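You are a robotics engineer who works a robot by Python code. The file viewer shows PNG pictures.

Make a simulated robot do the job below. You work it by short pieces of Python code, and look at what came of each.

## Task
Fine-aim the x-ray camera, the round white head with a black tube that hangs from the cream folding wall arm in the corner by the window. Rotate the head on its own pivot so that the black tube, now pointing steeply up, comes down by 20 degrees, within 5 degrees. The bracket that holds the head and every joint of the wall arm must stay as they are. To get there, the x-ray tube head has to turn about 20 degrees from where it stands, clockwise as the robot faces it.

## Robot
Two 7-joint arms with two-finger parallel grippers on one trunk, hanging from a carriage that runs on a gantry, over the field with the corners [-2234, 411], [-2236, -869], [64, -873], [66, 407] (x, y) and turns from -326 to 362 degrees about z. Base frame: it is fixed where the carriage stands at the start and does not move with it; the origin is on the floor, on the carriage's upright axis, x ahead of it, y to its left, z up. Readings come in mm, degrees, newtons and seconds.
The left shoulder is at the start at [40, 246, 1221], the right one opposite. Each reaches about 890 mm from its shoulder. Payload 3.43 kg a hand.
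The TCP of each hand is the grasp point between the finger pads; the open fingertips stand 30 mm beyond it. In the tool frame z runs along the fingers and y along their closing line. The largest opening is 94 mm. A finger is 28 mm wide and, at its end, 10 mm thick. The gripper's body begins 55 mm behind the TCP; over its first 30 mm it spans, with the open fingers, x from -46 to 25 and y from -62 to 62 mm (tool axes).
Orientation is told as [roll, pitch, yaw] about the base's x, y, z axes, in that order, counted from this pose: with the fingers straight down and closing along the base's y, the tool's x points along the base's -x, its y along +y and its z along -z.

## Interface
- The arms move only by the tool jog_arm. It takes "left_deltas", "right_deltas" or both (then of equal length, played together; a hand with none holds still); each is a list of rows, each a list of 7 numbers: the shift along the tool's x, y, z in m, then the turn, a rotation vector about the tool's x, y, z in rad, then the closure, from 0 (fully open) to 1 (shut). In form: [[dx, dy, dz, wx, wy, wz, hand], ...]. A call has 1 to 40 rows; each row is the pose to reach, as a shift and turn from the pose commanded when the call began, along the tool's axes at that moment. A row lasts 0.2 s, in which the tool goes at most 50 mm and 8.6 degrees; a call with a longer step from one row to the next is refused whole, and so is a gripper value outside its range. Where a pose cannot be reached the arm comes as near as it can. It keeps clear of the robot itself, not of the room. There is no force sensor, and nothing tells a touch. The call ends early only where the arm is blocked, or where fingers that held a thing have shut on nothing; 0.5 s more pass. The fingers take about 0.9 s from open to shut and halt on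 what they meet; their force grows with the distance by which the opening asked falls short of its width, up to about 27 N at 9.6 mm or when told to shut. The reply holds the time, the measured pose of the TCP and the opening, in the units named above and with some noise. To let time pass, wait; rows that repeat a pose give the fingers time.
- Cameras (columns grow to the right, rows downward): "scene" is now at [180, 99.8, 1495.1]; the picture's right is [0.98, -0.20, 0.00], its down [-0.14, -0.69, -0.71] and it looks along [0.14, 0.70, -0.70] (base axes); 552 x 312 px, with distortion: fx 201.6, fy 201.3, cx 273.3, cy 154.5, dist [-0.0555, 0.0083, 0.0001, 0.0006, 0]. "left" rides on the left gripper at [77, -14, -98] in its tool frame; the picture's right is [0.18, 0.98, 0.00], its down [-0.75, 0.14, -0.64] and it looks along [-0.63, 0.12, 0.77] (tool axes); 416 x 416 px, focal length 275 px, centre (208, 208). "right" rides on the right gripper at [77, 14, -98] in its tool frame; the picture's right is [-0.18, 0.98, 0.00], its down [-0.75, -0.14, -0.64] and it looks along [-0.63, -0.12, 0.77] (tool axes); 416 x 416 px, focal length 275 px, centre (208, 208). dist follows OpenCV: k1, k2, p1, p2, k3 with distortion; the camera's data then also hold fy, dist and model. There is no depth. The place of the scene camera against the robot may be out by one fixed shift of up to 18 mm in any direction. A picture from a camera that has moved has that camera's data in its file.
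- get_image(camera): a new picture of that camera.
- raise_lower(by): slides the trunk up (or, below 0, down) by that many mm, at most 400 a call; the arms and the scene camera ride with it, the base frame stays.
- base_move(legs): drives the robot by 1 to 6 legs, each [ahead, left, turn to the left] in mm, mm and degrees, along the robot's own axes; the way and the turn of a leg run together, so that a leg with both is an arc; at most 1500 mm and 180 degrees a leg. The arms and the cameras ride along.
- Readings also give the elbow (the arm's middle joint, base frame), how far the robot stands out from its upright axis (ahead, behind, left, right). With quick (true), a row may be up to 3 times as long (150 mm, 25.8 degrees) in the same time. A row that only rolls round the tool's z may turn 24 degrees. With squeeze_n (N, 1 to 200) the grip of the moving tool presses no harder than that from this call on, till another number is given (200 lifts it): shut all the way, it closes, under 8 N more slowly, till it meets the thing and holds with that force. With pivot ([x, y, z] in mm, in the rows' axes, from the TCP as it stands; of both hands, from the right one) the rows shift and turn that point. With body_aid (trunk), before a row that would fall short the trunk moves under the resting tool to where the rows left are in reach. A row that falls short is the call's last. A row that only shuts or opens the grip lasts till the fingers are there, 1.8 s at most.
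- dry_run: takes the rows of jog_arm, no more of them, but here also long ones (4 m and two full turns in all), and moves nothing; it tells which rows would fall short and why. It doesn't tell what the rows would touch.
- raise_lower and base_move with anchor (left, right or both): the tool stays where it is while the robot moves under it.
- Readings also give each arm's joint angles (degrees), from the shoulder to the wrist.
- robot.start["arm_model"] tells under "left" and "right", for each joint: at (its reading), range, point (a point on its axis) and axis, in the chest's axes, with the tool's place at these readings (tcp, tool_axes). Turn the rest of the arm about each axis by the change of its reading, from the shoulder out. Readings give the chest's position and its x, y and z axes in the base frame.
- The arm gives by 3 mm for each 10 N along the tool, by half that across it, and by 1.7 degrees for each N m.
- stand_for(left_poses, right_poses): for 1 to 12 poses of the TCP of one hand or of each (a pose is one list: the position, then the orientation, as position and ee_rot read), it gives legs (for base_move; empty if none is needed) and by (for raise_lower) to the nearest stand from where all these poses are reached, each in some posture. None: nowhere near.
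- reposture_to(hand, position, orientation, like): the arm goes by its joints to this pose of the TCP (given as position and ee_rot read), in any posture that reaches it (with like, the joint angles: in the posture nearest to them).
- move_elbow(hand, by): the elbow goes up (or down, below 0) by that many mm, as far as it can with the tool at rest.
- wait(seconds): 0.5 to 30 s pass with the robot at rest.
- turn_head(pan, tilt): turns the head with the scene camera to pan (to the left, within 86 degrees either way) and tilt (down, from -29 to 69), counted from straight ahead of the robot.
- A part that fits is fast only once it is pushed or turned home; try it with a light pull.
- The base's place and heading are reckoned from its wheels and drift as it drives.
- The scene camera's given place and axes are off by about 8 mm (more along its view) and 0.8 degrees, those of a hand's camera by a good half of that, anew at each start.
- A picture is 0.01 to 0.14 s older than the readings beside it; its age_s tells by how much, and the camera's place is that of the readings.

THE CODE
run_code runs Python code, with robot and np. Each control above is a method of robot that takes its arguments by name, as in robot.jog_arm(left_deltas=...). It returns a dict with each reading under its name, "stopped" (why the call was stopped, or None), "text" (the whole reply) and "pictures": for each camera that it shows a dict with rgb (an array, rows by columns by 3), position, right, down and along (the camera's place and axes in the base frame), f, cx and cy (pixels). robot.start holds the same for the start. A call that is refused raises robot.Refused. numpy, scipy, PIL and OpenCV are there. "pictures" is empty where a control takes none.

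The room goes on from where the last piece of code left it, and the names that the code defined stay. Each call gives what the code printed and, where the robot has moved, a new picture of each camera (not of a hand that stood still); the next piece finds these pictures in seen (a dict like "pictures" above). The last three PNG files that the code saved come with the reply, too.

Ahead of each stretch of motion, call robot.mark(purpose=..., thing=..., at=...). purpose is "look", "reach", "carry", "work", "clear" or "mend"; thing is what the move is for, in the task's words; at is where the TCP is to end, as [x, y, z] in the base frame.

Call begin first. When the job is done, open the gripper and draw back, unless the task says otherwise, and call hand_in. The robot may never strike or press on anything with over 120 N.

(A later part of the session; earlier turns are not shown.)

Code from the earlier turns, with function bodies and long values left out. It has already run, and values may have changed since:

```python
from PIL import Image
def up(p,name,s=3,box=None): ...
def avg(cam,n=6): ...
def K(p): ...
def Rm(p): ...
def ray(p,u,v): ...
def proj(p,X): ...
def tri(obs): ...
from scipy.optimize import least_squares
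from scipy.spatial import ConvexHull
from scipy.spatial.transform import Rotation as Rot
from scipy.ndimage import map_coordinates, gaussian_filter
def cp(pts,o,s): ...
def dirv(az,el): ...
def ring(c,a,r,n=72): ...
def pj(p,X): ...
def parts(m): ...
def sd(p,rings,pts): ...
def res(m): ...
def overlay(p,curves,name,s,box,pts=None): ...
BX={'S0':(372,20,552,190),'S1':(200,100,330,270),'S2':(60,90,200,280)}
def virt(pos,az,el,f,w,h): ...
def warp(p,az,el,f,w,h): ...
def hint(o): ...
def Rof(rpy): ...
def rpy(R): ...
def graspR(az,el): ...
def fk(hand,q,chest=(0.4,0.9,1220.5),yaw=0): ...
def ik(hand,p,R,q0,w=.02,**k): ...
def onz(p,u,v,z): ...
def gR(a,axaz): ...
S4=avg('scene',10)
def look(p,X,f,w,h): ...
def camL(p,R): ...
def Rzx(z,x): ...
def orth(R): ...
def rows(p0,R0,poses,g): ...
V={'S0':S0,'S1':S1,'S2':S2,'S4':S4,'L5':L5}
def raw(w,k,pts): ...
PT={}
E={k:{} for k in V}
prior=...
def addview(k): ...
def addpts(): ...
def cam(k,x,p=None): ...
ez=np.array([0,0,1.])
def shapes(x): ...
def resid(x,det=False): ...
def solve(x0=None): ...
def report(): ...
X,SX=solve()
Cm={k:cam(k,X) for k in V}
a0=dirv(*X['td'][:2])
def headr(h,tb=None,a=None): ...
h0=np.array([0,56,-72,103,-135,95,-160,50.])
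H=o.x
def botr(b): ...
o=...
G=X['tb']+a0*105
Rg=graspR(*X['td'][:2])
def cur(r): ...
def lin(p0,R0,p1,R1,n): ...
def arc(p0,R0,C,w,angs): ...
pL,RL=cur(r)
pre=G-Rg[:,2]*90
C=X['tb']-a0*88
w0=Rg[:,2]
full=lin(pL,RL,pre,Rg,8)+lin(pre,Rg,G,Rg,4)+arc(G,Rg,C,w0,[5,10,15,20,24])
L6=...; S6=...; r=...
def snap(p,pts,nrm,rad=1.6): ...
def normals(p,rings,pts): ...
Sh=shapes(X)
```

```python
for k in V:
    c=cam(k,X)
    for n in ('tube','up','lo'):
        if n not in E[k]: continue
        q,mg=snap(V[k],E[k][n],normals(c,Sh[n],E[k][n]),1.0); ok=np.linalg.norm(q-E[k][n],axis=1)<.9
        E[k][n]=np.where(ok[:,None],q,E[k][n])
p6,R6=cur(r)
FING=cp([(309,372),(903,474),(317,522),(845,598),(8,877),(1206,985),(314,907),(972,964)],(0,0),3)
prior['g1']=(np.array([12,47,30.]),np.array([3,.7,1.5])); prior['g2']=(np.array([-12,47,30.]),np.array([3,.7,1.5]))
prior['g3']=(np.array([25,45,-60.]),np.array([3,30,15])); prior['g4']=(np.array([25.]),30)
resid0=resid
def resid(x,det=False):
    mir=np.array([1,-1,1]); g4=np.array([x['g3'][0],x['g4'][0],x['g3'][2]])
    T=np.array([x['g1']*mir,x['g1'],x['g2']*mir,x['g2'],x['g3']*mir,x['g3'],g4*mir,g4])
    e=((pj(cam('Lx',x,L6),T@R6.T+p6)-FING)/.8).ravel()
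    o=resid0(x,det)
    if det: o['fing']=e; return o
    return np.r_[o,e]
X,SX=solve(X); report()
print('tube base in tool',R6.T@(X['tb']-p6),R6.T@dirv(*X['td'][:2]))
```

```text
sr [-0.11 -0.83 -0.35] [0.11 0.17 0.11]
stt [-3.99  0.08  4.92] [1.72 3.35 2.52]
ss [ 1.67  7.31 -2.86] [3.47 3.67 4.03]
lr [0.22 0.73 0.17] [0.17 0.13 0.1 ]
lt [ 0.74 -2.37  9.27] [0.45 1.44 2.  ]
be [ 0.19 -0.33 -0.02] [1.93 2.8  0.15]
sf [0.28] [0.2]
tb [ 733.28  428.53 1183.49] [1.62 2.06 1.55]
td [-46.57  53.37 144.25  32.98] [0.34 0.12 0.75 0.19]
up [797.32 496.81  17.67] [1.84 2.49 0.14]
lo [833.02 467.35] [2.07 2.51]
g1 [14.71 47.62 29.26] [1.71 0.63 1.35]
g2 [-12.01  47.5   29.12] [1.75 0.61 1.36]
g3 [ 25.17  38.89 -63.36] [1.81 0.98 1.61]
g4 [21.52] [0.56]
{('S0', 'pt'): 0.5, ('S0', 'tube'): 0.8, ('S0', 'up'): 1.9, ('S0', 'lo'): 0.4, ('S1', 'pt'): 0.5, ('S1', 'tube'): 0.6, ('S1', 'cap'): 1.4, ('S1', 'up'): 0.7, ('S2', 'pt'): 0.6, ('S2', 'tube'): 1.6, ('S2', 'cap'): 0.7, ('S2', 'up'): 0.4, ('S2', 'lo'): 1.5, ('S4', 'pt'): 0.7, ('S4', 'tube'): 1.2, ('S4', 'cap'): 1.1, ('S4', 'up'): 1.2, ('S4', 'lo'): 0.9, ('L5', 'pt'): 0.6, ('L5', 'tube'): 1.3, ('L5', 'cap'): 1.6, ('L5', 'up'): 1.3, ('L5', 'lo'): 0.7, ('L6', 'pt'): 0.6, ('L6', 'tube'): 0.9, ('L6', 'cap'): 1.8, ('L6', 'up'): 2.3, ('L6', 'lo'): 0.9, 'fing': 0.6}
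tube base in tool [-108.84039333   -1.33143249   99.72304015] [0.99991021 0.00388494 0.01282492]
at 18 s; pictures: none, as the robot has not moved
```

```python
robot.mark(purpose="reach",thing="black tube of the x-ray tube head",at=list(map(float,p6+R6@[0,-1,98])))
rw=[[0,-.001*t,.098*t,0,0,0,g] for t,g in [(.2,0),(.45,0),(.7,0),(.9,.08),(1,.18),(1,.235)]]
r=robot.jog_arm(left_deltas=rw); print(r['text'])
L7=avg('left',8); S7=avg('scene',10); up(L7,'l7.png',3); p7,R7=cur(r)
def shift(A,Bb,box):
    x0,y0,x1,y1=box; a=gaussian_filter(A['rgb'].astype(float),(.6,.6,0)); b=gaussian_filter(Bb['rgb'].astype(float),(.6,.6,0))
    Y,Xx=np.mgrid[y0:y1,x0:x1]; t=a[y0:y1,x0:x1]
    f=lambda d:(np.stack([map_coordinates(b[...,c],[Y+d[1],Xx+d[0]],order=3) for c in range(3)],-1)*d[2]+d[3]-t).ravel()
    return np.round(least_squares(f,[0.01,0.01,1,0.],diff_step=None,loss='soft_l1',f_scale=3).x[:2],2)
BOX={'collar':(220,95,240,122),'bend':(222,120,238,139),'post':(145,103,180,130),'link':(188,10,215,50),'sign(ref)':(272,150,294,176),'rod(ref)':(340,176,366,196)}
def chk(S): print({n:shift(S4,S,b).tolist() for n,b in BOX.items()})
chk(S6);chk(S7)
```

```text
time_s: 19.7
left_position: [775.9, 378.9, 1268.0]
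left_ee_rot: [-90.3, 53.5, 132.2]
left_opening: 72.8
left_joint angles: [-49.2, 137.9, 14.4, 60.1, -16.4, -32.4, -66.7]
left_elbow: [305.8, 148.7, 1368.1]
right_position: [444.1, -306.0, 1456.2]
right_ee_rot: [0.1, 0.1, 0.2]
right_opening: 93.9
right_joint angles: [154.5, 2.0, -128.3, 60.5, 56.7, 115.1, -77.5]
right_elbow: [258.7, -551.0, 1520.9]
left joints allow a turn about the tool's z of: [120.0, -280.0]
trunk travel left (down, up): [-374.0, 407.0]
robot x, y, heading: [54.1, -321.0, 0.4]
stands out: [779.0, 94.0, 748.0, 318.0]
chest position: [52.8, -317.6, 1220.9]
chest axes: [[1.0, 0.0058, -0.0001], [-0.0058, 1.0, 0.0002], [0.0001, -0.0002, 1.0]]
head pan, tilt: [42.1, 20.0]
{'collar': [-0.05, 0.23], 'bend': [-0.01, 0.27], 'post': [0.02, 0.15], 'link': [0.01, 0.28], 'sign(ref)': [-0.03, 0.09], 'rod(ref)': [-0.02, 0.03]}
{'collar': [0.04, 0.18], 'bend': [0.16, 0.13], 'post': [0.1, 0.22], 'link': [0.03, 0.09], 'sign(ref)': [0.07, 0.12], 'rod(ref)': [0.16, 0.04]}
at 20 s; pictures: scene, left, l7.png
```

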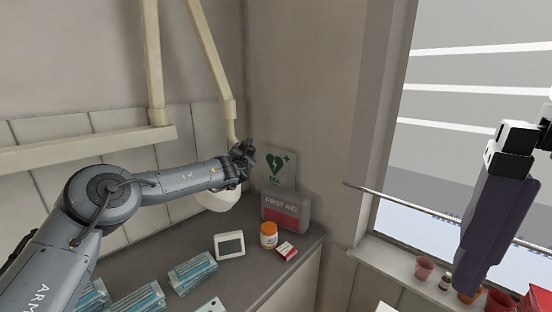

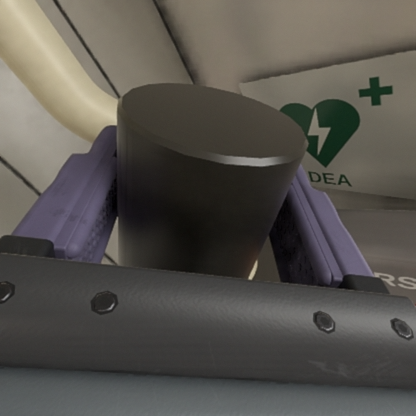

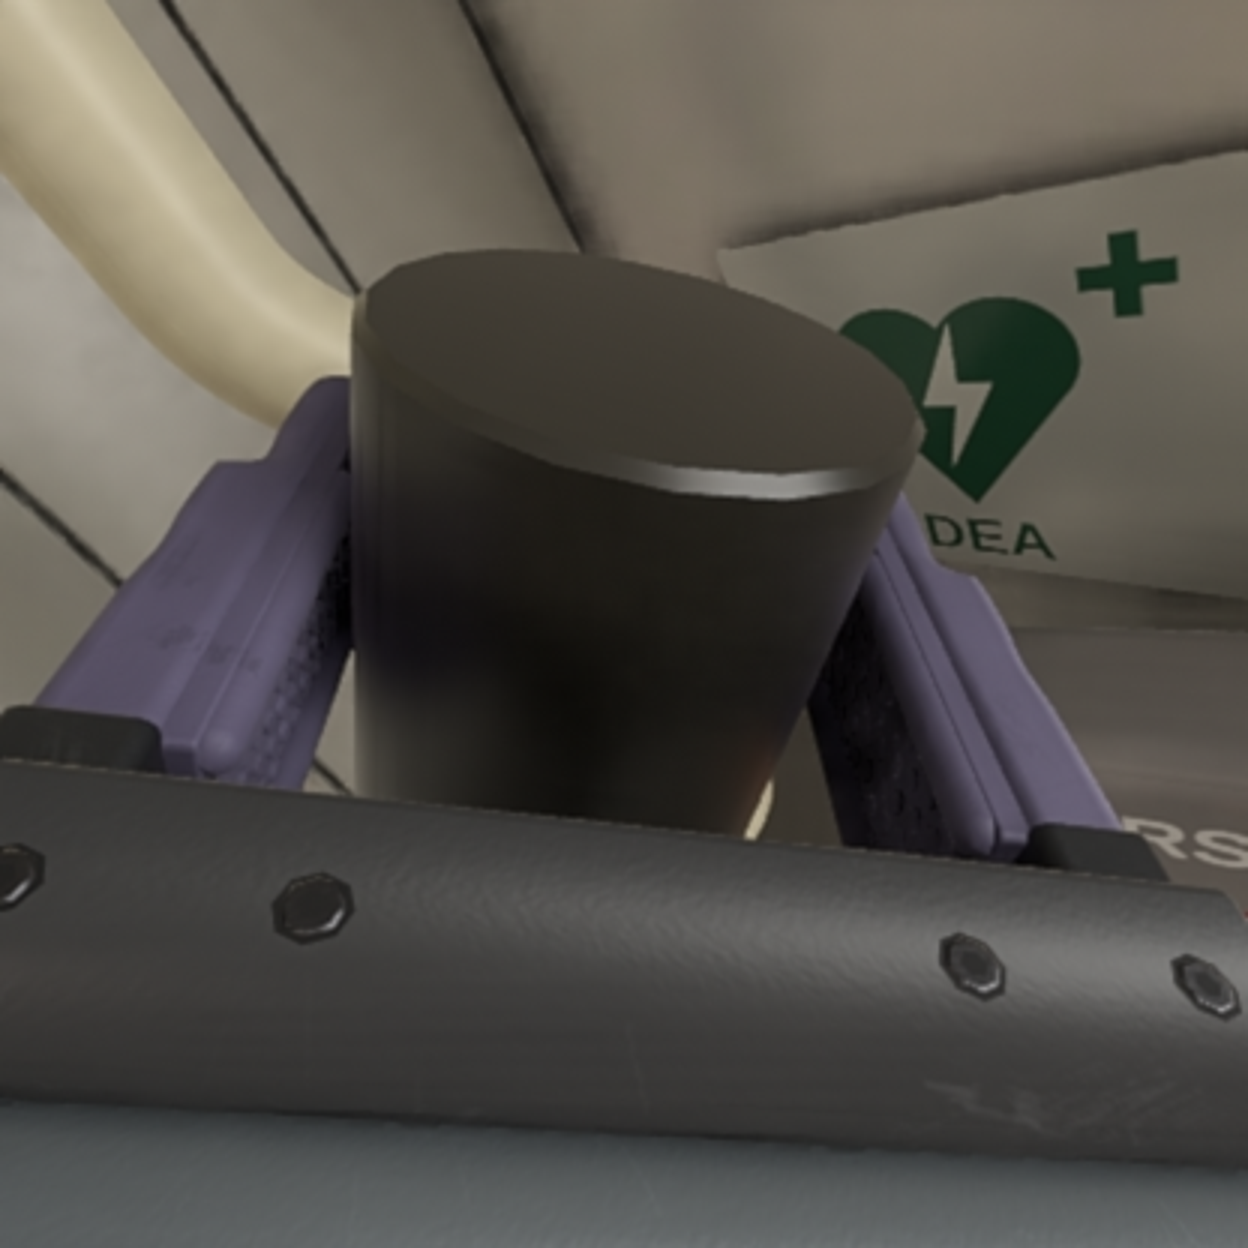

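```python
V['L7']=L7; addview('L7')
E['L7']=dict(tube=cp([(351,335),(351,365),(354,680),(356,770),(915,462),(880,545),(803,715),(780,765),(400,268),(470,251),(540,251),(640,262),(720,284),(800,316),(880,365)],(0,0),3),
 up=cp([(10,178),(60,237),(110,297),(100,15),(170,107),(240,203)],(0,0),3),
 cap=cp([(480,410),(560,444),(690,465),(780,473),(850,466)],(0,0),3))
for n,uv in {'cross':(1127,274),'ht':(977,503),'E':(987,536)}.items(): PT[n]['L7']=np.array(uv)/3
PT['sTL']={'L5':np.array([549,264])/3,'L7':np.array([717,251])/3}; addpts()
prior['ch']=(np.array([2.5,2.5]),1.)
def tubeR(tb,a,L,rt,ch): return [ring(tb,a,rt),ring(tb+a*(L-ch[0]),a,rt),ring(tb+a*L,a,rt-ch[1])]
def shapes(x):
    a=dirv(*x['td'][:2]); L,rt=x['td'][2:]; rp=x['up'][2]; T=tubeR(x['tb'],a,L,rt,x['ch'])
    return dict(tube=T,cap=T[2:],up=[ring(np.r_[x['up'][:2],z],ez,rp) for z in (1280,1400)],lo=[ring(np.r_[x['lo'],z],ez,rp) for z in (1050,1300)])
X['ch']=np.array([2.5,2.5]); Sh=shapes(X); c=cam('L7',X)
for n in ('tube','up'):
    q,mg=snap(L7,E['L7'][n],normals(c,Sh[n],E['L7'][n]),1.0); ok=np.linalg.norm(q-E['L7'][n],axis=1)<.9
    E['L7'][n]=np.where(ok[:,None],q,E['L7'][n])
X,SX=solve(X); report()
a0=dirv(*X['td'][:2])
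print('tube base in tool',R7.T@(X['tb']-p7),R7.T@a0)
Cm={k:cam(k,X) for k in V}
o=least_squares(lambda h:np.concatenate([sd(Cm[k],headr(h),E[k]['head']) for k in V if 'head' in E[k]]+[(h-h0)*.01]),h0); H=o.x
print(np.round(H,1),np.sqrt(np.mean(o.fun**2)))
print(least_squares(lambda z:sd(Cm['L5'],botr([z[0],140]),E['L5']['bot']),[1130.]).x)
overlay(Cm['L7'],shapes(X)['tube'],'o1.png',3,(0,0,416,416),E['L7']['tube'])
```

```text
sr [ 0.03 -0.64 -0.22] [0.11 0.17 0.11]
stt [-3.3  -0.14  5.51] [1.71 3.33 2.5 ]
ss [ 0.24  8.07 -3.18] [3.32 3.46 4.  ]
lr [0.65 0.79 0.38] [0.16 0.12 0.1 ]
lt [ 0.63 -1.92  9.33] [0.44 1.43 2.  ]
be [ 0.92  0.5  -0.04] [1.92 2.73 0.14]
sf [0.14] [0.2]
tb [ 735.48  428.37 1184.72] [1.56 1.8  1.52]
td [-46.81  53.33 144.29  33.14] [0.35 0.12 0.6  0.15]
up [799.38 495.83  17.13] [1.69 2.08 0.12]
lo [835.57 466.35] [1.96 2.3 ]
g1 [15.33 47.57 29.3 ] [1.72 0.62 1.34]
g2 [-11.38  47.46  29.39] [1.75 0.6  1.32]
g3 [ 24.62  39.17 -63.03] [1.82 0.98 1.59]
g4 [21.68] [0.56]
ch [1.86 1.82] [0.86 0.14]
{('S0', 'pt'): 0.5, ('S0', 'tube'): 0.9, ('S0', 'up'): 1.2, ('S0', 'lo'): 1.7, ('S1', 'pt'): 0.5, ('S1', 'tube'): 0.6, ('S1', 'cap'): 1.7, ('S1', 'up'): 0.3, ('S2', 'pt'): 0.6, ('S2', 'tube'): 1.8, ('S2', 'cap'): 0.4, ('S2', 'up'): 0.8, ('S2', 'lo'): 1.4, ('S4', 'pt'): 0.7, ('S4', 'tube'): 1.4, ('S4', 'cap'): 1.3, ('S4', 'up'): 1.5, ('S4', 'lo'): 1.0, ('L5', 'pt'): 0.6, ('L5', 'tube'): 1.7, ('L5', 'cap'): 3.4, ('L5', 'up'): 0.5, ('L5', 'lo'): 0.7, ('L6', 'pt'): 0.8, ('L6', 'tube'): 1.1, ('L6', 'cap'): 5.3, ('L6', 'up'): 3.8, ('L6', 'lo'): 1.2, ('L7', 'pt'): 0.5, ('L7', 'tube'): 1.2, ('L7', 'up'): 4.2, ('L7', 'cap'): 2.8, 'fing': 0.5}
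tube base in tool [-104.89495606   -1.73571779    3.29829819] [0.9999427  0.00299509 0.01027742]
[  -5.4   59.3  -69.4   98.6 -134.9   94.8 -153.6   81.4] 0.4371805065414234
[1105.01557819]
at 20 s; pictures: o1.png
```

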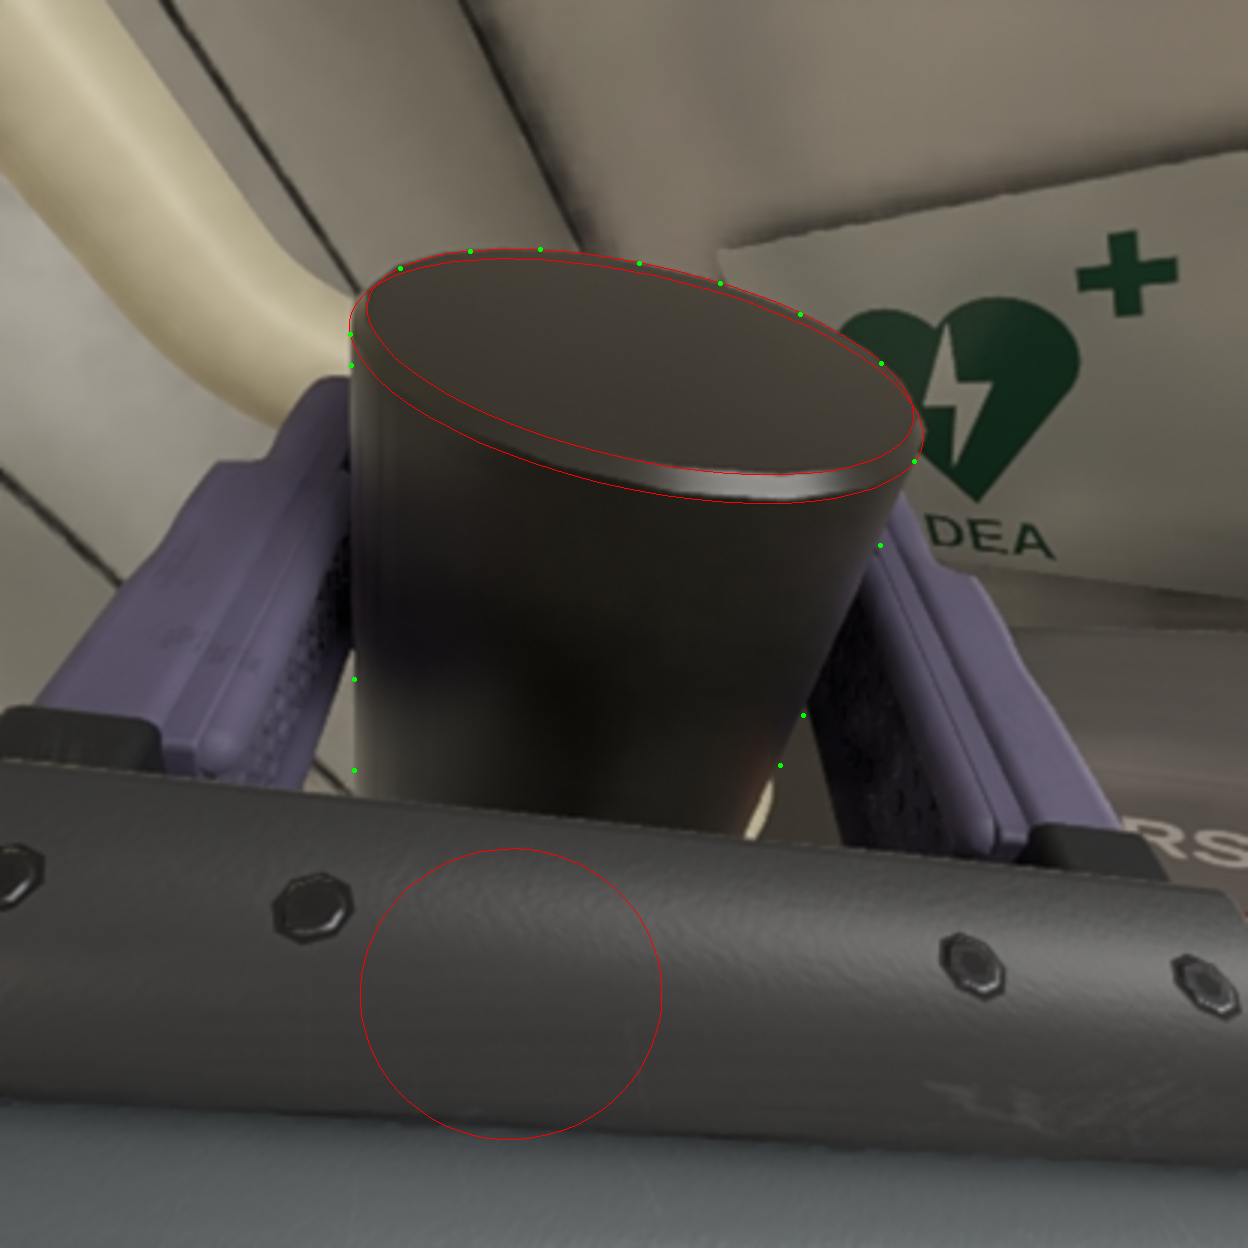

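```python
PV=np.array([-195,-2,0.]); C=p7+R7@PV; w0=R7[:,2]
robot.mark(purpose="work",thing="x-ray tube head",at=list(map(float,arc(p7,R7,C,w0,[21])[0][0])))
rw=rows(p7,R7,arc(p7,R7,C,w0,[1,2.3,3.7,5]),.235)
r=robot.jog_arm(left_deltas=rw); print(r['text'])
L8=avg('left',8); S8=avg('scene',10); up(L8,'l8.png',3); p8,R8=cur(r)
pe,Re=arc(p7,R7,C,w0,[5])[0]
print('err in tool',R8.T@(p8-pe),np.degrees(Rot.from_matrix(Re.T@R8).as_rotvec()))
chk(S8)
```

```text
time_s: 21.1
left_position: [777.5, 374.1, 1263.0]
left_ee_rot: [-91.6, 48.9, 132.1]
left_opening: 74.6
left_joint angles: [-50.8, 137.2, 17.6, 60.4, -16.9, -35.1, -72.9]
left_elbow: [306.2, 149.1, 1357.4]
right_position: [443.8, -305.3, 1457.0]
right_ee_rot: [0.2, 0.2, 0.2]
right_opening: 93.9
right_joint angles: [154.5, 2.0, -128.3, 60.5, 56.7, 115.1, -77.5]
right_elbow: [258.7, -551.0, 1520.9]
left joints allow a turn about the tool's z of: [110.0, -280.0]
trunk travel left (down, up): [-374.0, 407.0]
robot x, y, heading: [54.1, -321.0, 0.4]
stands out: [781.0, 94.0, 741.0, 318.0]
chest position: [51.5, -318.5, 1220.4]
chest axes: [[1.0, 0.0057, -0.001], [-0.0057, 1.0, 0.0011], [0.001, -0.0011, 1.0]]
head pan, tilt: [42.1, 20.0]
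err in tool [ -1.170303   -10.28299153  -1.85632145] [ 1.22591815  0.08550918 -0.40139416]
{'collar': [0.31, 0.13], 'bend': [0.48, 0.29], 'post': [0.34, 0.33], 'link': [0.16, -0.12], 'sign(ref)': [0.23, 0.07], 'rod(ref)': [0.41, -0.12]}
at 21 s; pictures: scene, left, l8.png
```

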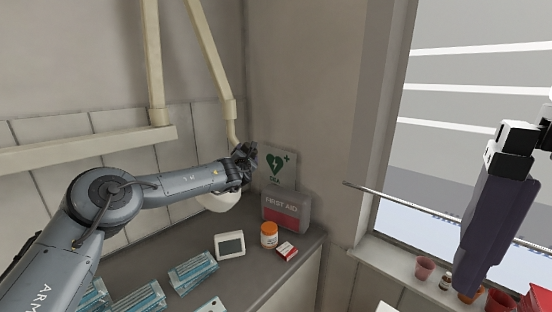

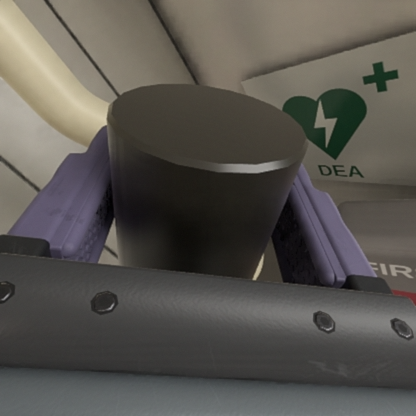

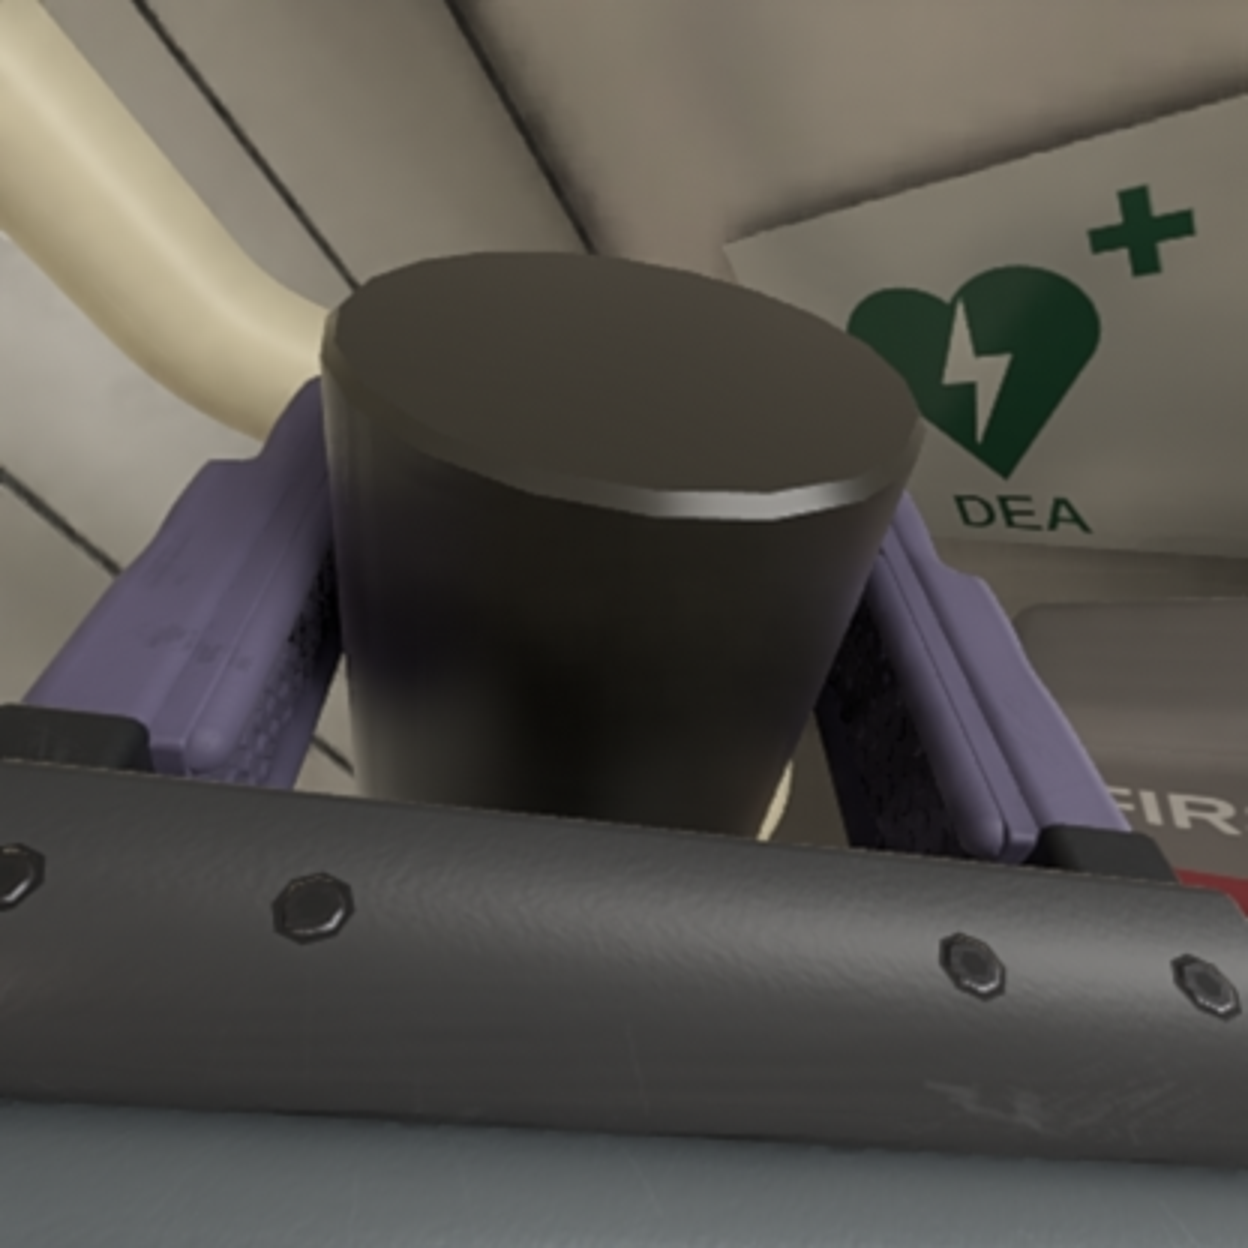

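```python
def fit_tube(p,tube_pts,cap_pts,x=None,k='Lx',init=None):
    x=x or X; c=cam(k,x,p); L,rt=x['td'][2:]
    v0=np.r_[x['tb']+a0*L,x['td'][:2]] if init is None else init
    def sh(v):
        a=dirv(v[3],v[4]); return tubeR(v[:3]-a*L,a,L,rt,x['ch'])
    tp=tube_pts
    for it in range(2):
        o=least_squares(lambda v:np.r_[sd(c,sh(v),tp),sd(c,sh(v)[2:],cap_pts)*.7],v0,loss='soft_l1',f_scale=.5); v0=o.x
        q,mg=snap(p,tube_pts,normals(c,sh(v0),tube_pts),1.2); ok=np.linalg.norm(q-tube_pts,axis=1)<1.1; tp=np.where(ok[:,None],q,tube_pts)
    return o.x,np.sqrt(np.mean(o.fun**2)),sh(o.x),c,tp
t7=fit_tube(L7,E['L7']['tube'],E['L7']['cap'])
t8=fit_tube(L8,cp([(321,350),(324,400),(346,690),(355,775),(915,460),(885,535),(811,715),(792,755),(380,275),(460,254),(540,251),(640,259),(720,278),(800,308),(880,358)],(0,0),3),cp([(480,444),(560,469),(660,487),(770,490),(850,479)],(0,0),3))
for t,p_,R_ in ((t7,p7,R7),(t8,p8,R8)):
    print(np.round(t[0],2),round(t[1],2),'tool',np.round(R_.T@(t[0][:3]-p_),1))
print('tip move in R7',R7.T@(t8[0][:3]-t7[0][:3]))
for n,uv in {'cross':(1141,230),'ht':(1006,480),'E':(1020,513),'sTL':(724,244)}.items(): print(n,pj(t8[3],X['p'+n])[0]-np.array(uv)/3, pj(t7[3],X['p'+n])[0]-PT[n]['L7'])
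u8=cp([(10,238),(60,288),(110,338),(50,15),(120,103),(200,202)],(0,0),3)
print(sd(t8[3],shapes(X)['up'],u8),sd(t7[3],shapes(X)['up'],E['L7']['up']))
overlay(t8[3],t8[2],'o1.png',3,(0,0,416,416),t8[4])
print(shift(S7,S8,(205,200,240,216)))
Image.fromarray(np.hstack([np.array(Image.fromarray(s['rgb']).crop((180,90,280,225)).resize((800,1080),Image.BICUBIC)) for s in (S7,S8)])).save('c.png')
print(L7['position'],L8['position'],R7.T@(L7['position']-p7),R8.T@(L8['position']-p8))
```

```text
[ 795.37  364.97 1300.93  -45.96   53.38] 0.44 tool [40.4 -0.8  5.1]
[ 794.81  355.35 1294.74  -48.49   50.96] 0.36 tool [40.7 -1.6  0.3]
tip move in R7 [-0.96409006  9.07973807 -6.91583586]
cross [-0.01910749 -0.14407207] [-0.49780893  0.40062216]
ht [-0.32787437 -0.37857593] [-0.69259116  0.26071813]
E [-0.29995765 -0.47426788] [-0.38257352  0.06184812]
sTL [ 0.2097075  -1.08132278] [-0.0638528  -0.46557905]
[ 0.19331598 -0.08675438 -0.36682473  1.39094065  0.76165519  0.37539202] [-1.87374916 -0.87568088 -0.9601324  -1.7839519  -0.4846064   0.04361541]
[0.18 0.32]
[ 727.5  285.6 1338.4] [ 733.3  274.8 1327.8] [ 78.36548238 -12.96541729 -98.45993665] [ 77.78522696 -12.17782593 -99.06729543]
at 21 s; pictures: o1.png, c.png
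```

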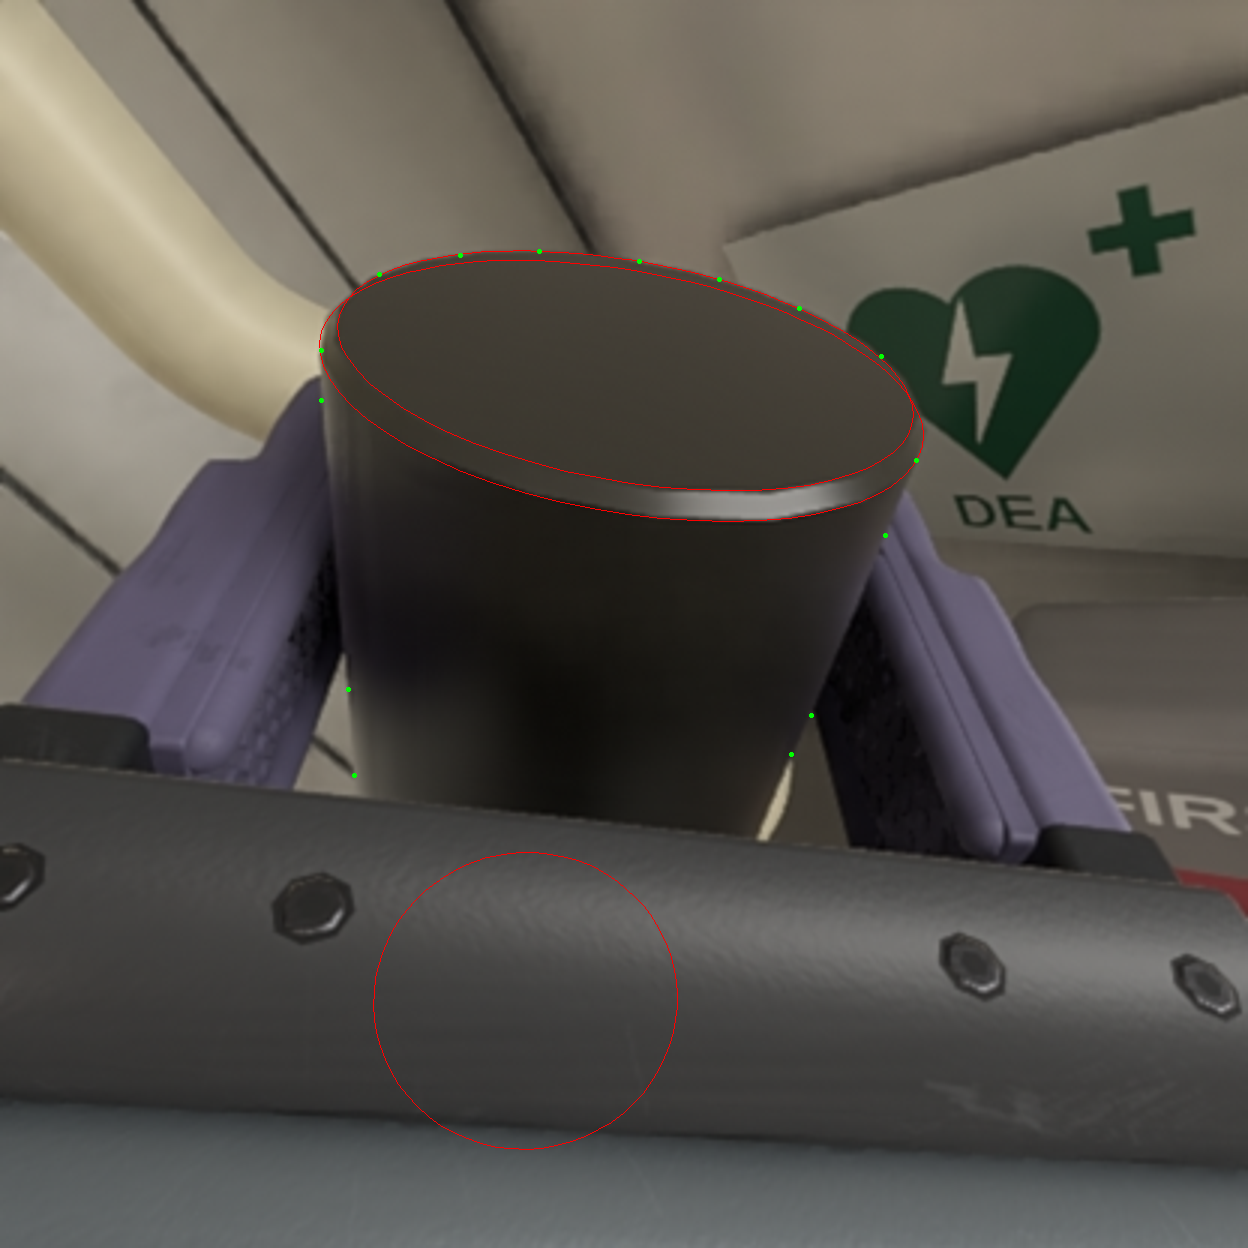

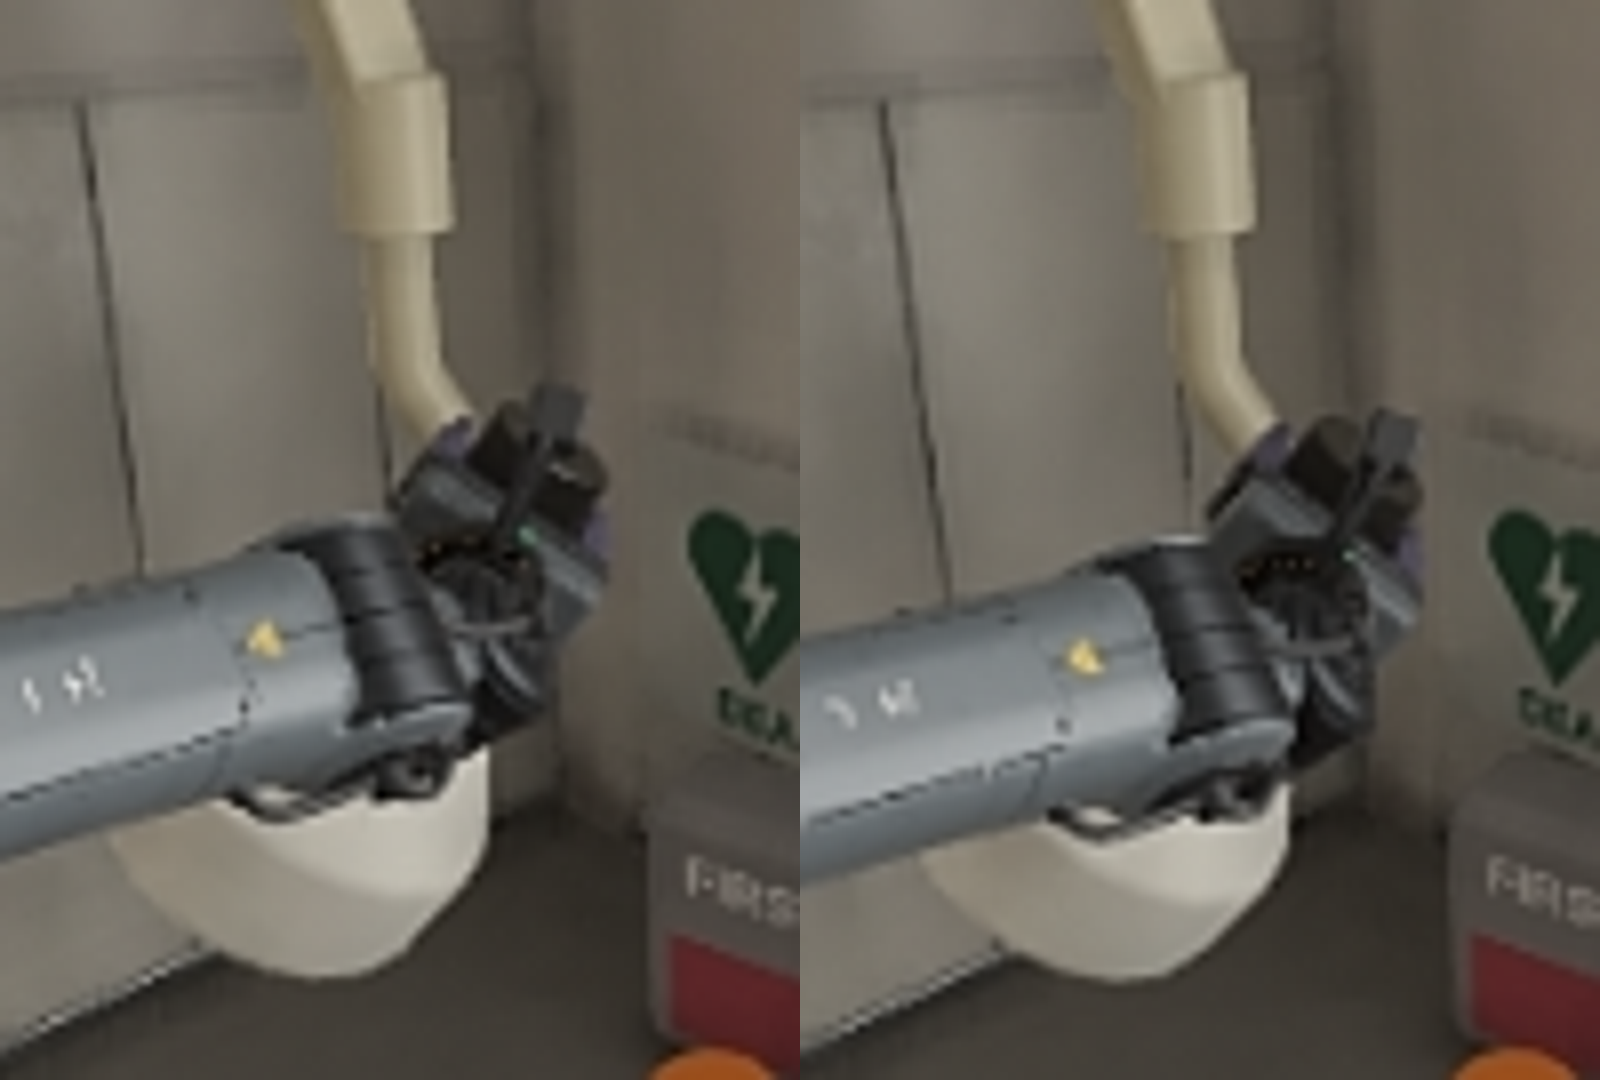

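```python
print(r['stopped'])
Cx=np.array([700,467,1112.]); wx=dirv(0,0)
def rigid(th,C_=None,w_=None): return arc(p7,R7,Cx if C_ is None else C_,wx if w_ is None else w_,[th])[0]
pc,Rc=pe.copy(),Re.copy()
pr,Rr=rigid(3.1); off0=Rr.T@(pc-pr); dw0=Rot.from_matrix(Rr.T@Rc).as_rotvec(); print(off0,np.degrees(dw0))
off1=np.array([0,8,2.])
path=[]
for t in np.linspace(0,1,9)[1:]:
    pr,Rr=rigid(3.1+t*9.9); b=min(1,t*2)
    path.append((pr+Rr@(off0*(1-b)+off1*b),Rr@Rot.from_rotvec(dw0*(1-t)).as_matrix()))
robot.mark(purpose="work",thing="x-ray tube head",at=list(map(float,rigid(22)[0])))
r=robot.jog_arm(left_deltas=rows(pc,Rc,path,.235)); print(r['stopped'],r['text']); pc,Rc=path[-1]
L9=avg('left',8); S9=avg('scene',10); up(L9,'l9.png',3); p9,R9=cur(r)
print('err in tool',R9.T@(p9-pc),np.degrees(Rot.from_matrix(Rc.T@R9).as_rotvec()))
chk(S9)
```

```text
None
[-0.35975642  9.23801631  5.40975516] [-1.31101391 -1.63031119  2.71174625]
None time_s: 23.0
left_position: [779.7, 345.9, 1244.0]
left_ee_rot: [-102.7, 42.9, 123.5]
left_opening: 73.5
left_joint angles: [-52.7, 137.6, 15.3, 65.9, -9.5, -47.9, -78.4]
left_elbow: [313.0, 149.8, 1351.4]
right_position: [444.6, -305.7, 1457.1]
right_ee_rot: [0.2, 0.1, 0.2]
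right_opening: 93.9
right_joint angles: [154.5, 2.0, -128.2, 60.4, 56.5, 115.3, -77.6]
right_elbow: [260.6, -549.6, 1518.9]
left joints allow a turn about the tool's z of: [110.0, -280.0]
trunk travel left (down, up): [-374.0, 407.0]
robot x, y, heading: [54.1, -321.0, 0.4]
stands out: [783.0, 94.0, 709.0, 318.0]
chest position: [53.7, -318.2, 1219.8]
chest axes: [[1.0, 0.0057, 0.0001], [-0.0057, 1.0, 0.0008], [-0.0001, -0.0008, 1.0]]
head pan, tilt: [42.1, 20.0]
err in tool [ 1.46500442 -5.72937181  0.72695787] [ 0.63616598 -0.14404362  0.30556371]
{'collar': [0.13, 0.19], 'bend': [0.25, 0.26], 'post': [0.17, 0.26], 'link': [-0.01, -0.21], 'sign(ref)': [0.11, 0.2], 'rod(ref)': [0.21, 0.04]}
at 23 s; pictures: scene, left, l9.png
```

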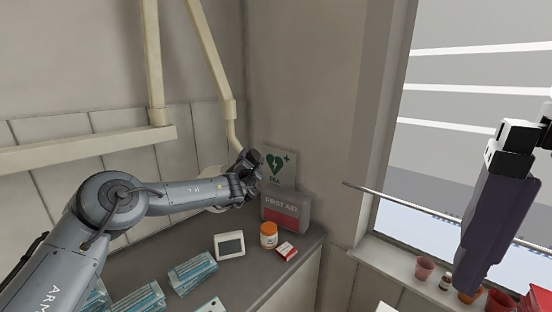

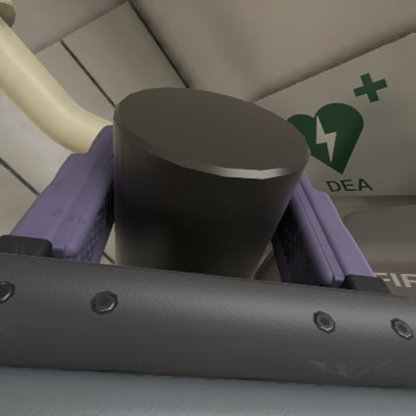

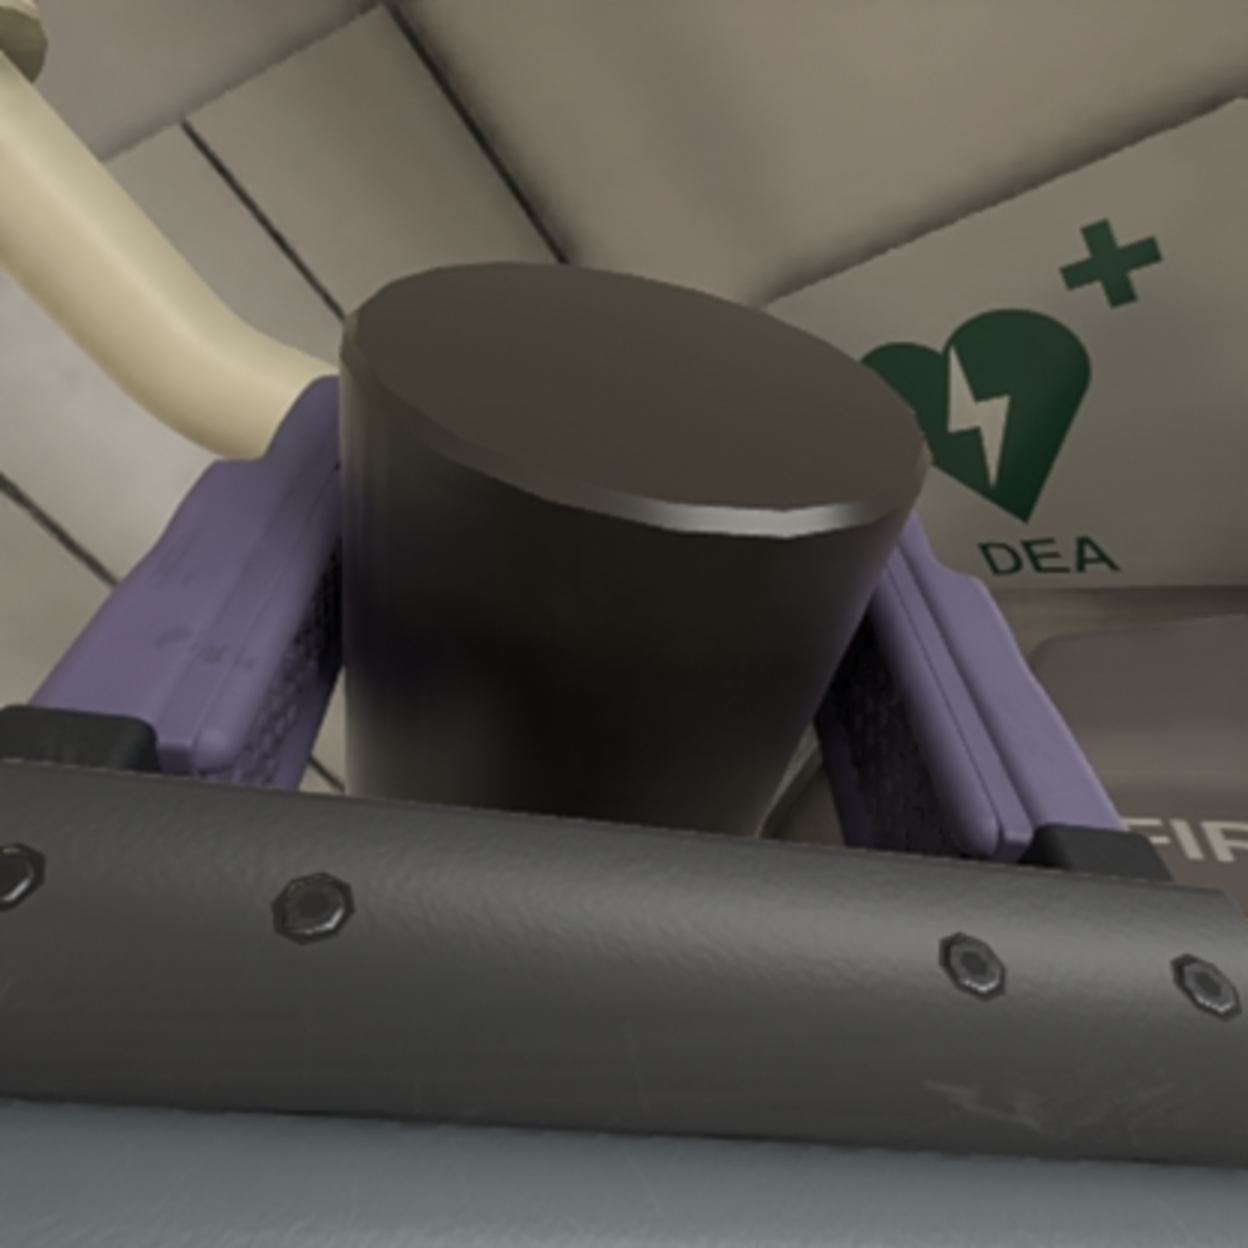

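```python
t9=fit_tube(L9,cp([(340,350),(340,400),(345,700),(346,775),(922,488),(890,555),(814,715),(785,778),(390,283),(460,264),(540,263),(640,277),(720,300),(800,333),(880,383)],(0,0),3),cp([(480,448),(560,479),(660,500),(770,510),(850,503)],(0,0),3),init=np.array([795,325,1275,-55,43.]))
def ang(t,t0=None):
    t0=t7[0] if t0 is None else t0
    a1,a2=dirv(*t0[3:]),dirv(*t[3:]); f=lambda v:np.degrees(np.arctan2(v[2],v[1]))
    return dict(by_dir=f(a2)-f(a1),by_tip=f(t[:3]-Cx)-f(t0[:3]-Cx),drop=t0[4]-t[4],dx=t[0]-t0[0],dr=np.linalg.norm((t[:3]-Cx)[1:])-np.linalg.norm((t0[:3]-Cx)[1:]),dax=a2[0]-a1[0])
print(np.round(t9[0],2),t9[1],np.round(R9.T@(t9[0][:3]-p9),1)); print(ang(t9[0])); print(ang(t8[0]))
for n,uv in {'cross':(1110,263),'ht':(1027,523),'E':(1046,555)}.items(): print(n,pj(t9[3],X['p'+n])[0]-np.array(uv)/3)
```

```text
[ 794.17  323.7  1271.27  -56.01   42.68] 0.3072761117385735 [38.  -1.9  0.2]
{'by_dir': np.float64(13.838634658516682), 'by_tip': np.float64(13.607043547898584), 'drop': np.float64(10.690993562496658), 'dx': np.float64(-1.200076794167785), 'dr': np.float64(-0.4752744169785501), 'dax': np.float64(-0.00375546492865525)}
{'by_dir': np.float64(3.149209746392856), 'by_tip': np.float64(3.0534077011207614), 'drop': np.float64(2.413685642341406), 'dx': np.float64(-0.5509544030131792), 'dr': np.float64(-0.579068028949763), 'dax': np.float64(0.002724449479351465)}
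cross [ 0.00463936 -0.65509621]
ht [-0.39650382 -0.29466222]
E [-0.13683159 -0.04347429]
at 23 s; pictures: none, as the robot has not moved
```

```python
path=[]
for t in [.12,.28,.45,.62,.78,.91,1]:
    pr,Rr=rigid(13+t*8.1); path.append((pr+Rr@off1,Rr))
robot.mark(purpose="work",thing="x-ray tube head",at=list(map(float,rigid(22)[0])))
r=robot.jog_arm(left_deltas=rows(pc,Rc,path,.235)); print(r['stopped'],r['text']); pc,Rc=path[-1]
L10=avg('left',8); S10=avg('scene',10); up(L10,'l10.png',3); p10,R10=cur(r)
print('err in tool',R10.T@(p10-pc),np.degrees(Rot.from_matrix(Rc.T@R10).as_rotvec()))
chk(S10)
```

```text
None time_s: 24.8
left_position: [780.0, 327.4, 1225.2]
left_ee_rot: [-108.0, 36.1, 120.1]
left_opening: 73.6
left_joint angles: [-55.9, 138.8, 13.1, 67.5, -3.0, -55.7, -85.0]
left_elbow: [321.9, 145.6, 1339.6]
right_position: [444.4, -305.8, 1457.1]
right_ee_rot: [0.2, 0.1, 0.2]
right_opening: 93.9
right_joint angles: [154.5, 2.0, -128.4, 60.6, 56.8, 115.0, -77.4]
right_elbow: [258.6, -549.7, 1518.2]
left joints allow a turn about the tool's z of: [100.0, -290.0]
trunk travel left (down, up): [-374.0, 407.0]
robot x, y, heading: [54.1, -321.0, 0.4]
stands out: [782.0, 94.0, 686.0, 318.0]
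chest position: [53.3, -317.8, 1220.1]
chest axes: [[1.0, 0.0056, -0.0002], [-0.0056, 1.0, 0.0008], [0.0002, -0.0008, 1.0]]
head pan, tilt: [42.1, 20.0]
err in tool [ 2.1220828  -4.87659793  0.11982009] [ 0.48673233 -0.26070704  0.24316222]
{'collar': [0.16, 0.47], 'bend': [0.27, 0.56], 'post': [0.22, 0.45], 'link': [0.03, 0.14], 'sign(ref)': [0.09, 0.29], 'rod(ref)': [0.15, 0.21]}
at 25 s; pictures: scene, left, l10.png
```

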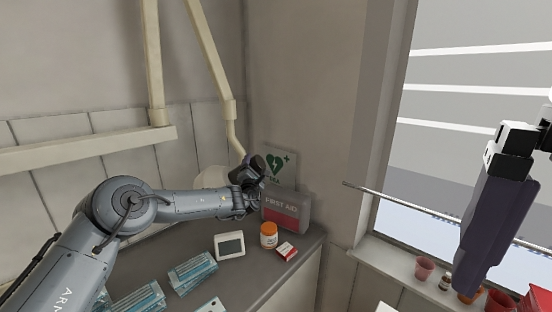

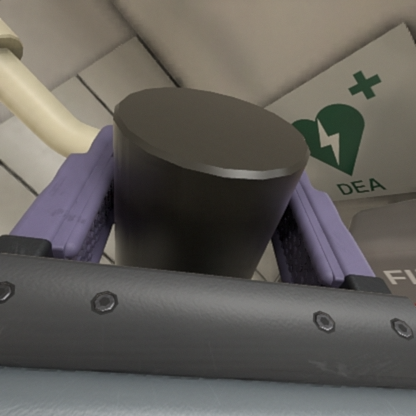

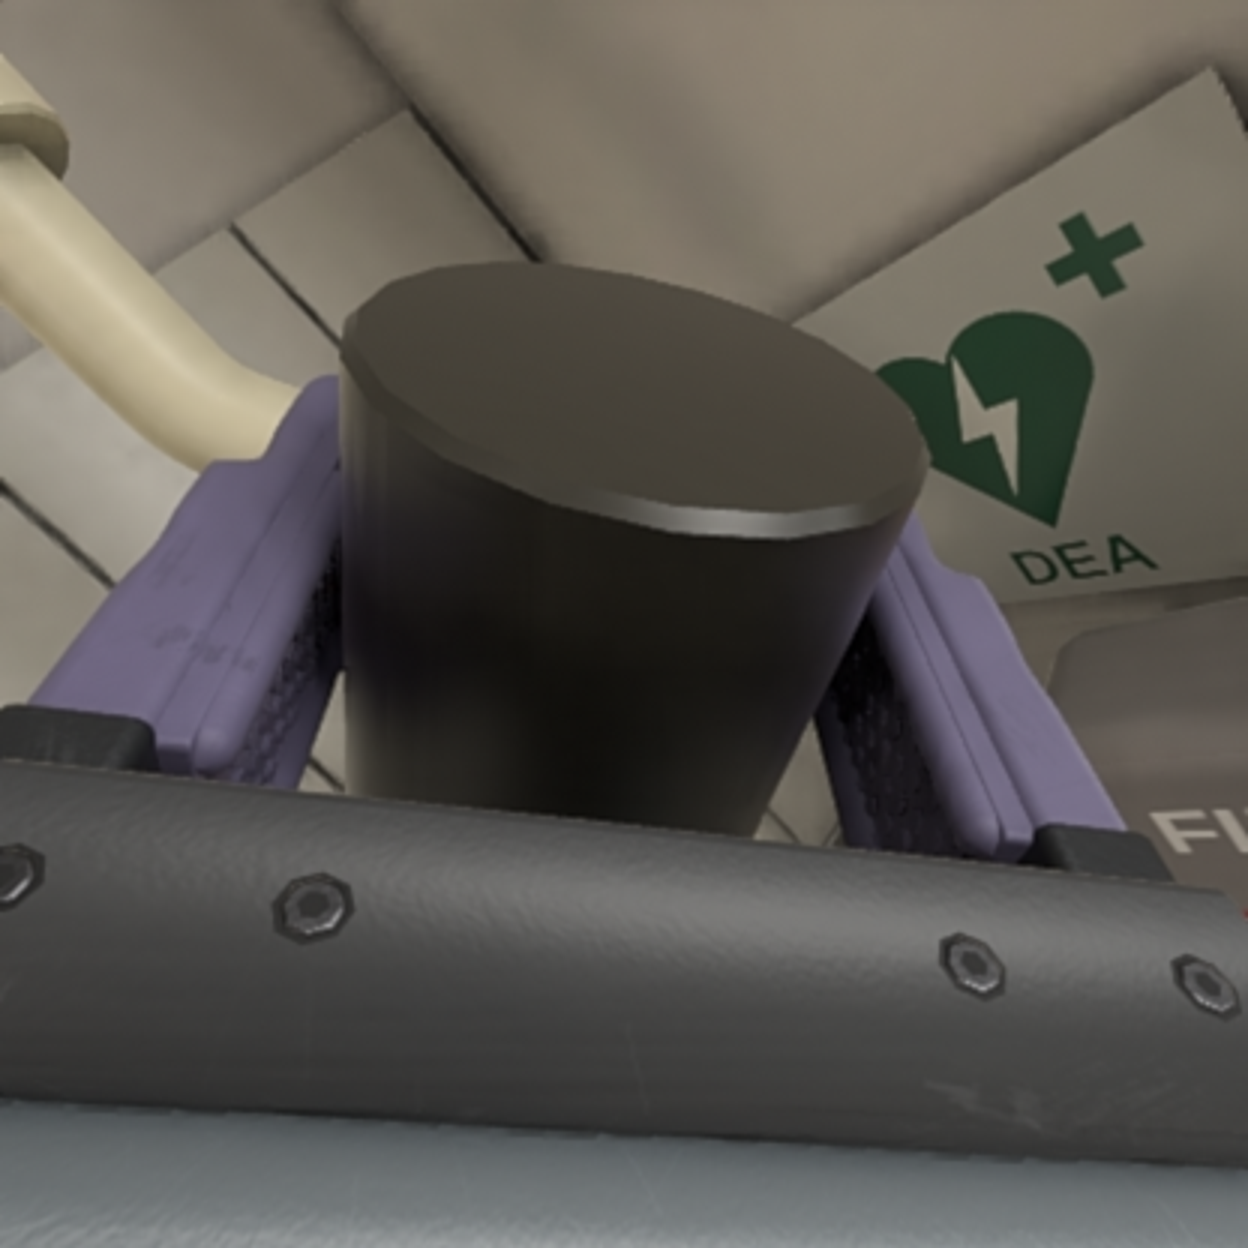

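```python
t10=fit_tube(L10,cp([(340,350),(340,400),(345,700),(346,775),(922,488),(890,555),(813,715),(782,778),(390,283),(460,264),(540,262),(640,276),(720,299),(800,332),(880,381)],(0,0),3),cp([(480,449),(560,480),(660,502),(770,512),(850,505)],(0,0),3),init=np.array([795,300,1250,-60,36.]))
print(np.round(t10[0],2),t10[1],np.round(R10.T@(t10[0][:3]-p10),1),np.round(Rc.T@(t10[0][:3]-pc),1)); print(ang(t10[0]))
print(Rc[:,2])
yo=-.0075
rw=[[0,yo*.7,0,0,0,0,0],[0,yo,0,0,0,0,0],[0,yo,-.002,0,0,0,0],[0,yo,-.012,0,0,0,0],[0,yo,-.04,0,0,0,0],[0,yo,-.08,0,0,0,0]]
pa=pc+Rc@[0,-7.5,-80]; pb=np.array([640,150,1170.])
ctrl=pa-Rc[:,2]*70
rw+=rows(pc,Rc,[((1-t)**2*pa+2*t*(1-t)*ctrl+t*t*pb,Rc) for t in (.25,.46,.64,.8,.92,1)],0)
print(np.round(np.linalg.norm(np.diff(np.array(rw)[:,:3],axis=0),axis=1)*1000))
print(robot.dry_run(left_deltas=rw)['text'])
print(pj(camL(pb,Rc),np.array([t10[0][:3],Cx,[836,466,1150],[799,496,1390]])))
```

```text
[ 794.91  301.14 1248.16  -59.51   35.76] 0.29654927490107835 [37.9 -0.8 -0. ] [40.1 -5.5  0.2]
{'by_dir': np.float64(21.993803225057704), 'by_tip': np.float64(22.24627028173235), 'drop': np.float64(17.61382587623224), 'dx': np.float64(-0.45581974561139305), 'dr': np.float64(-0.13710649316936951), 'dax': np.float64(-0.002954971145275098)}
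[0.73796719 0.62846328 0.24584209]
[ 2.  2. 10. 28. 40. 36. 31. 28. 27. 21. 14.]
every row is in reach
[[182.81989716  64.8659913 ]
 [162.46292913 221.63710985]
 [199.41980849 151.27015659]
 [ 76.25449985  53.19279327]]
at 25 s; pictures: scene
```

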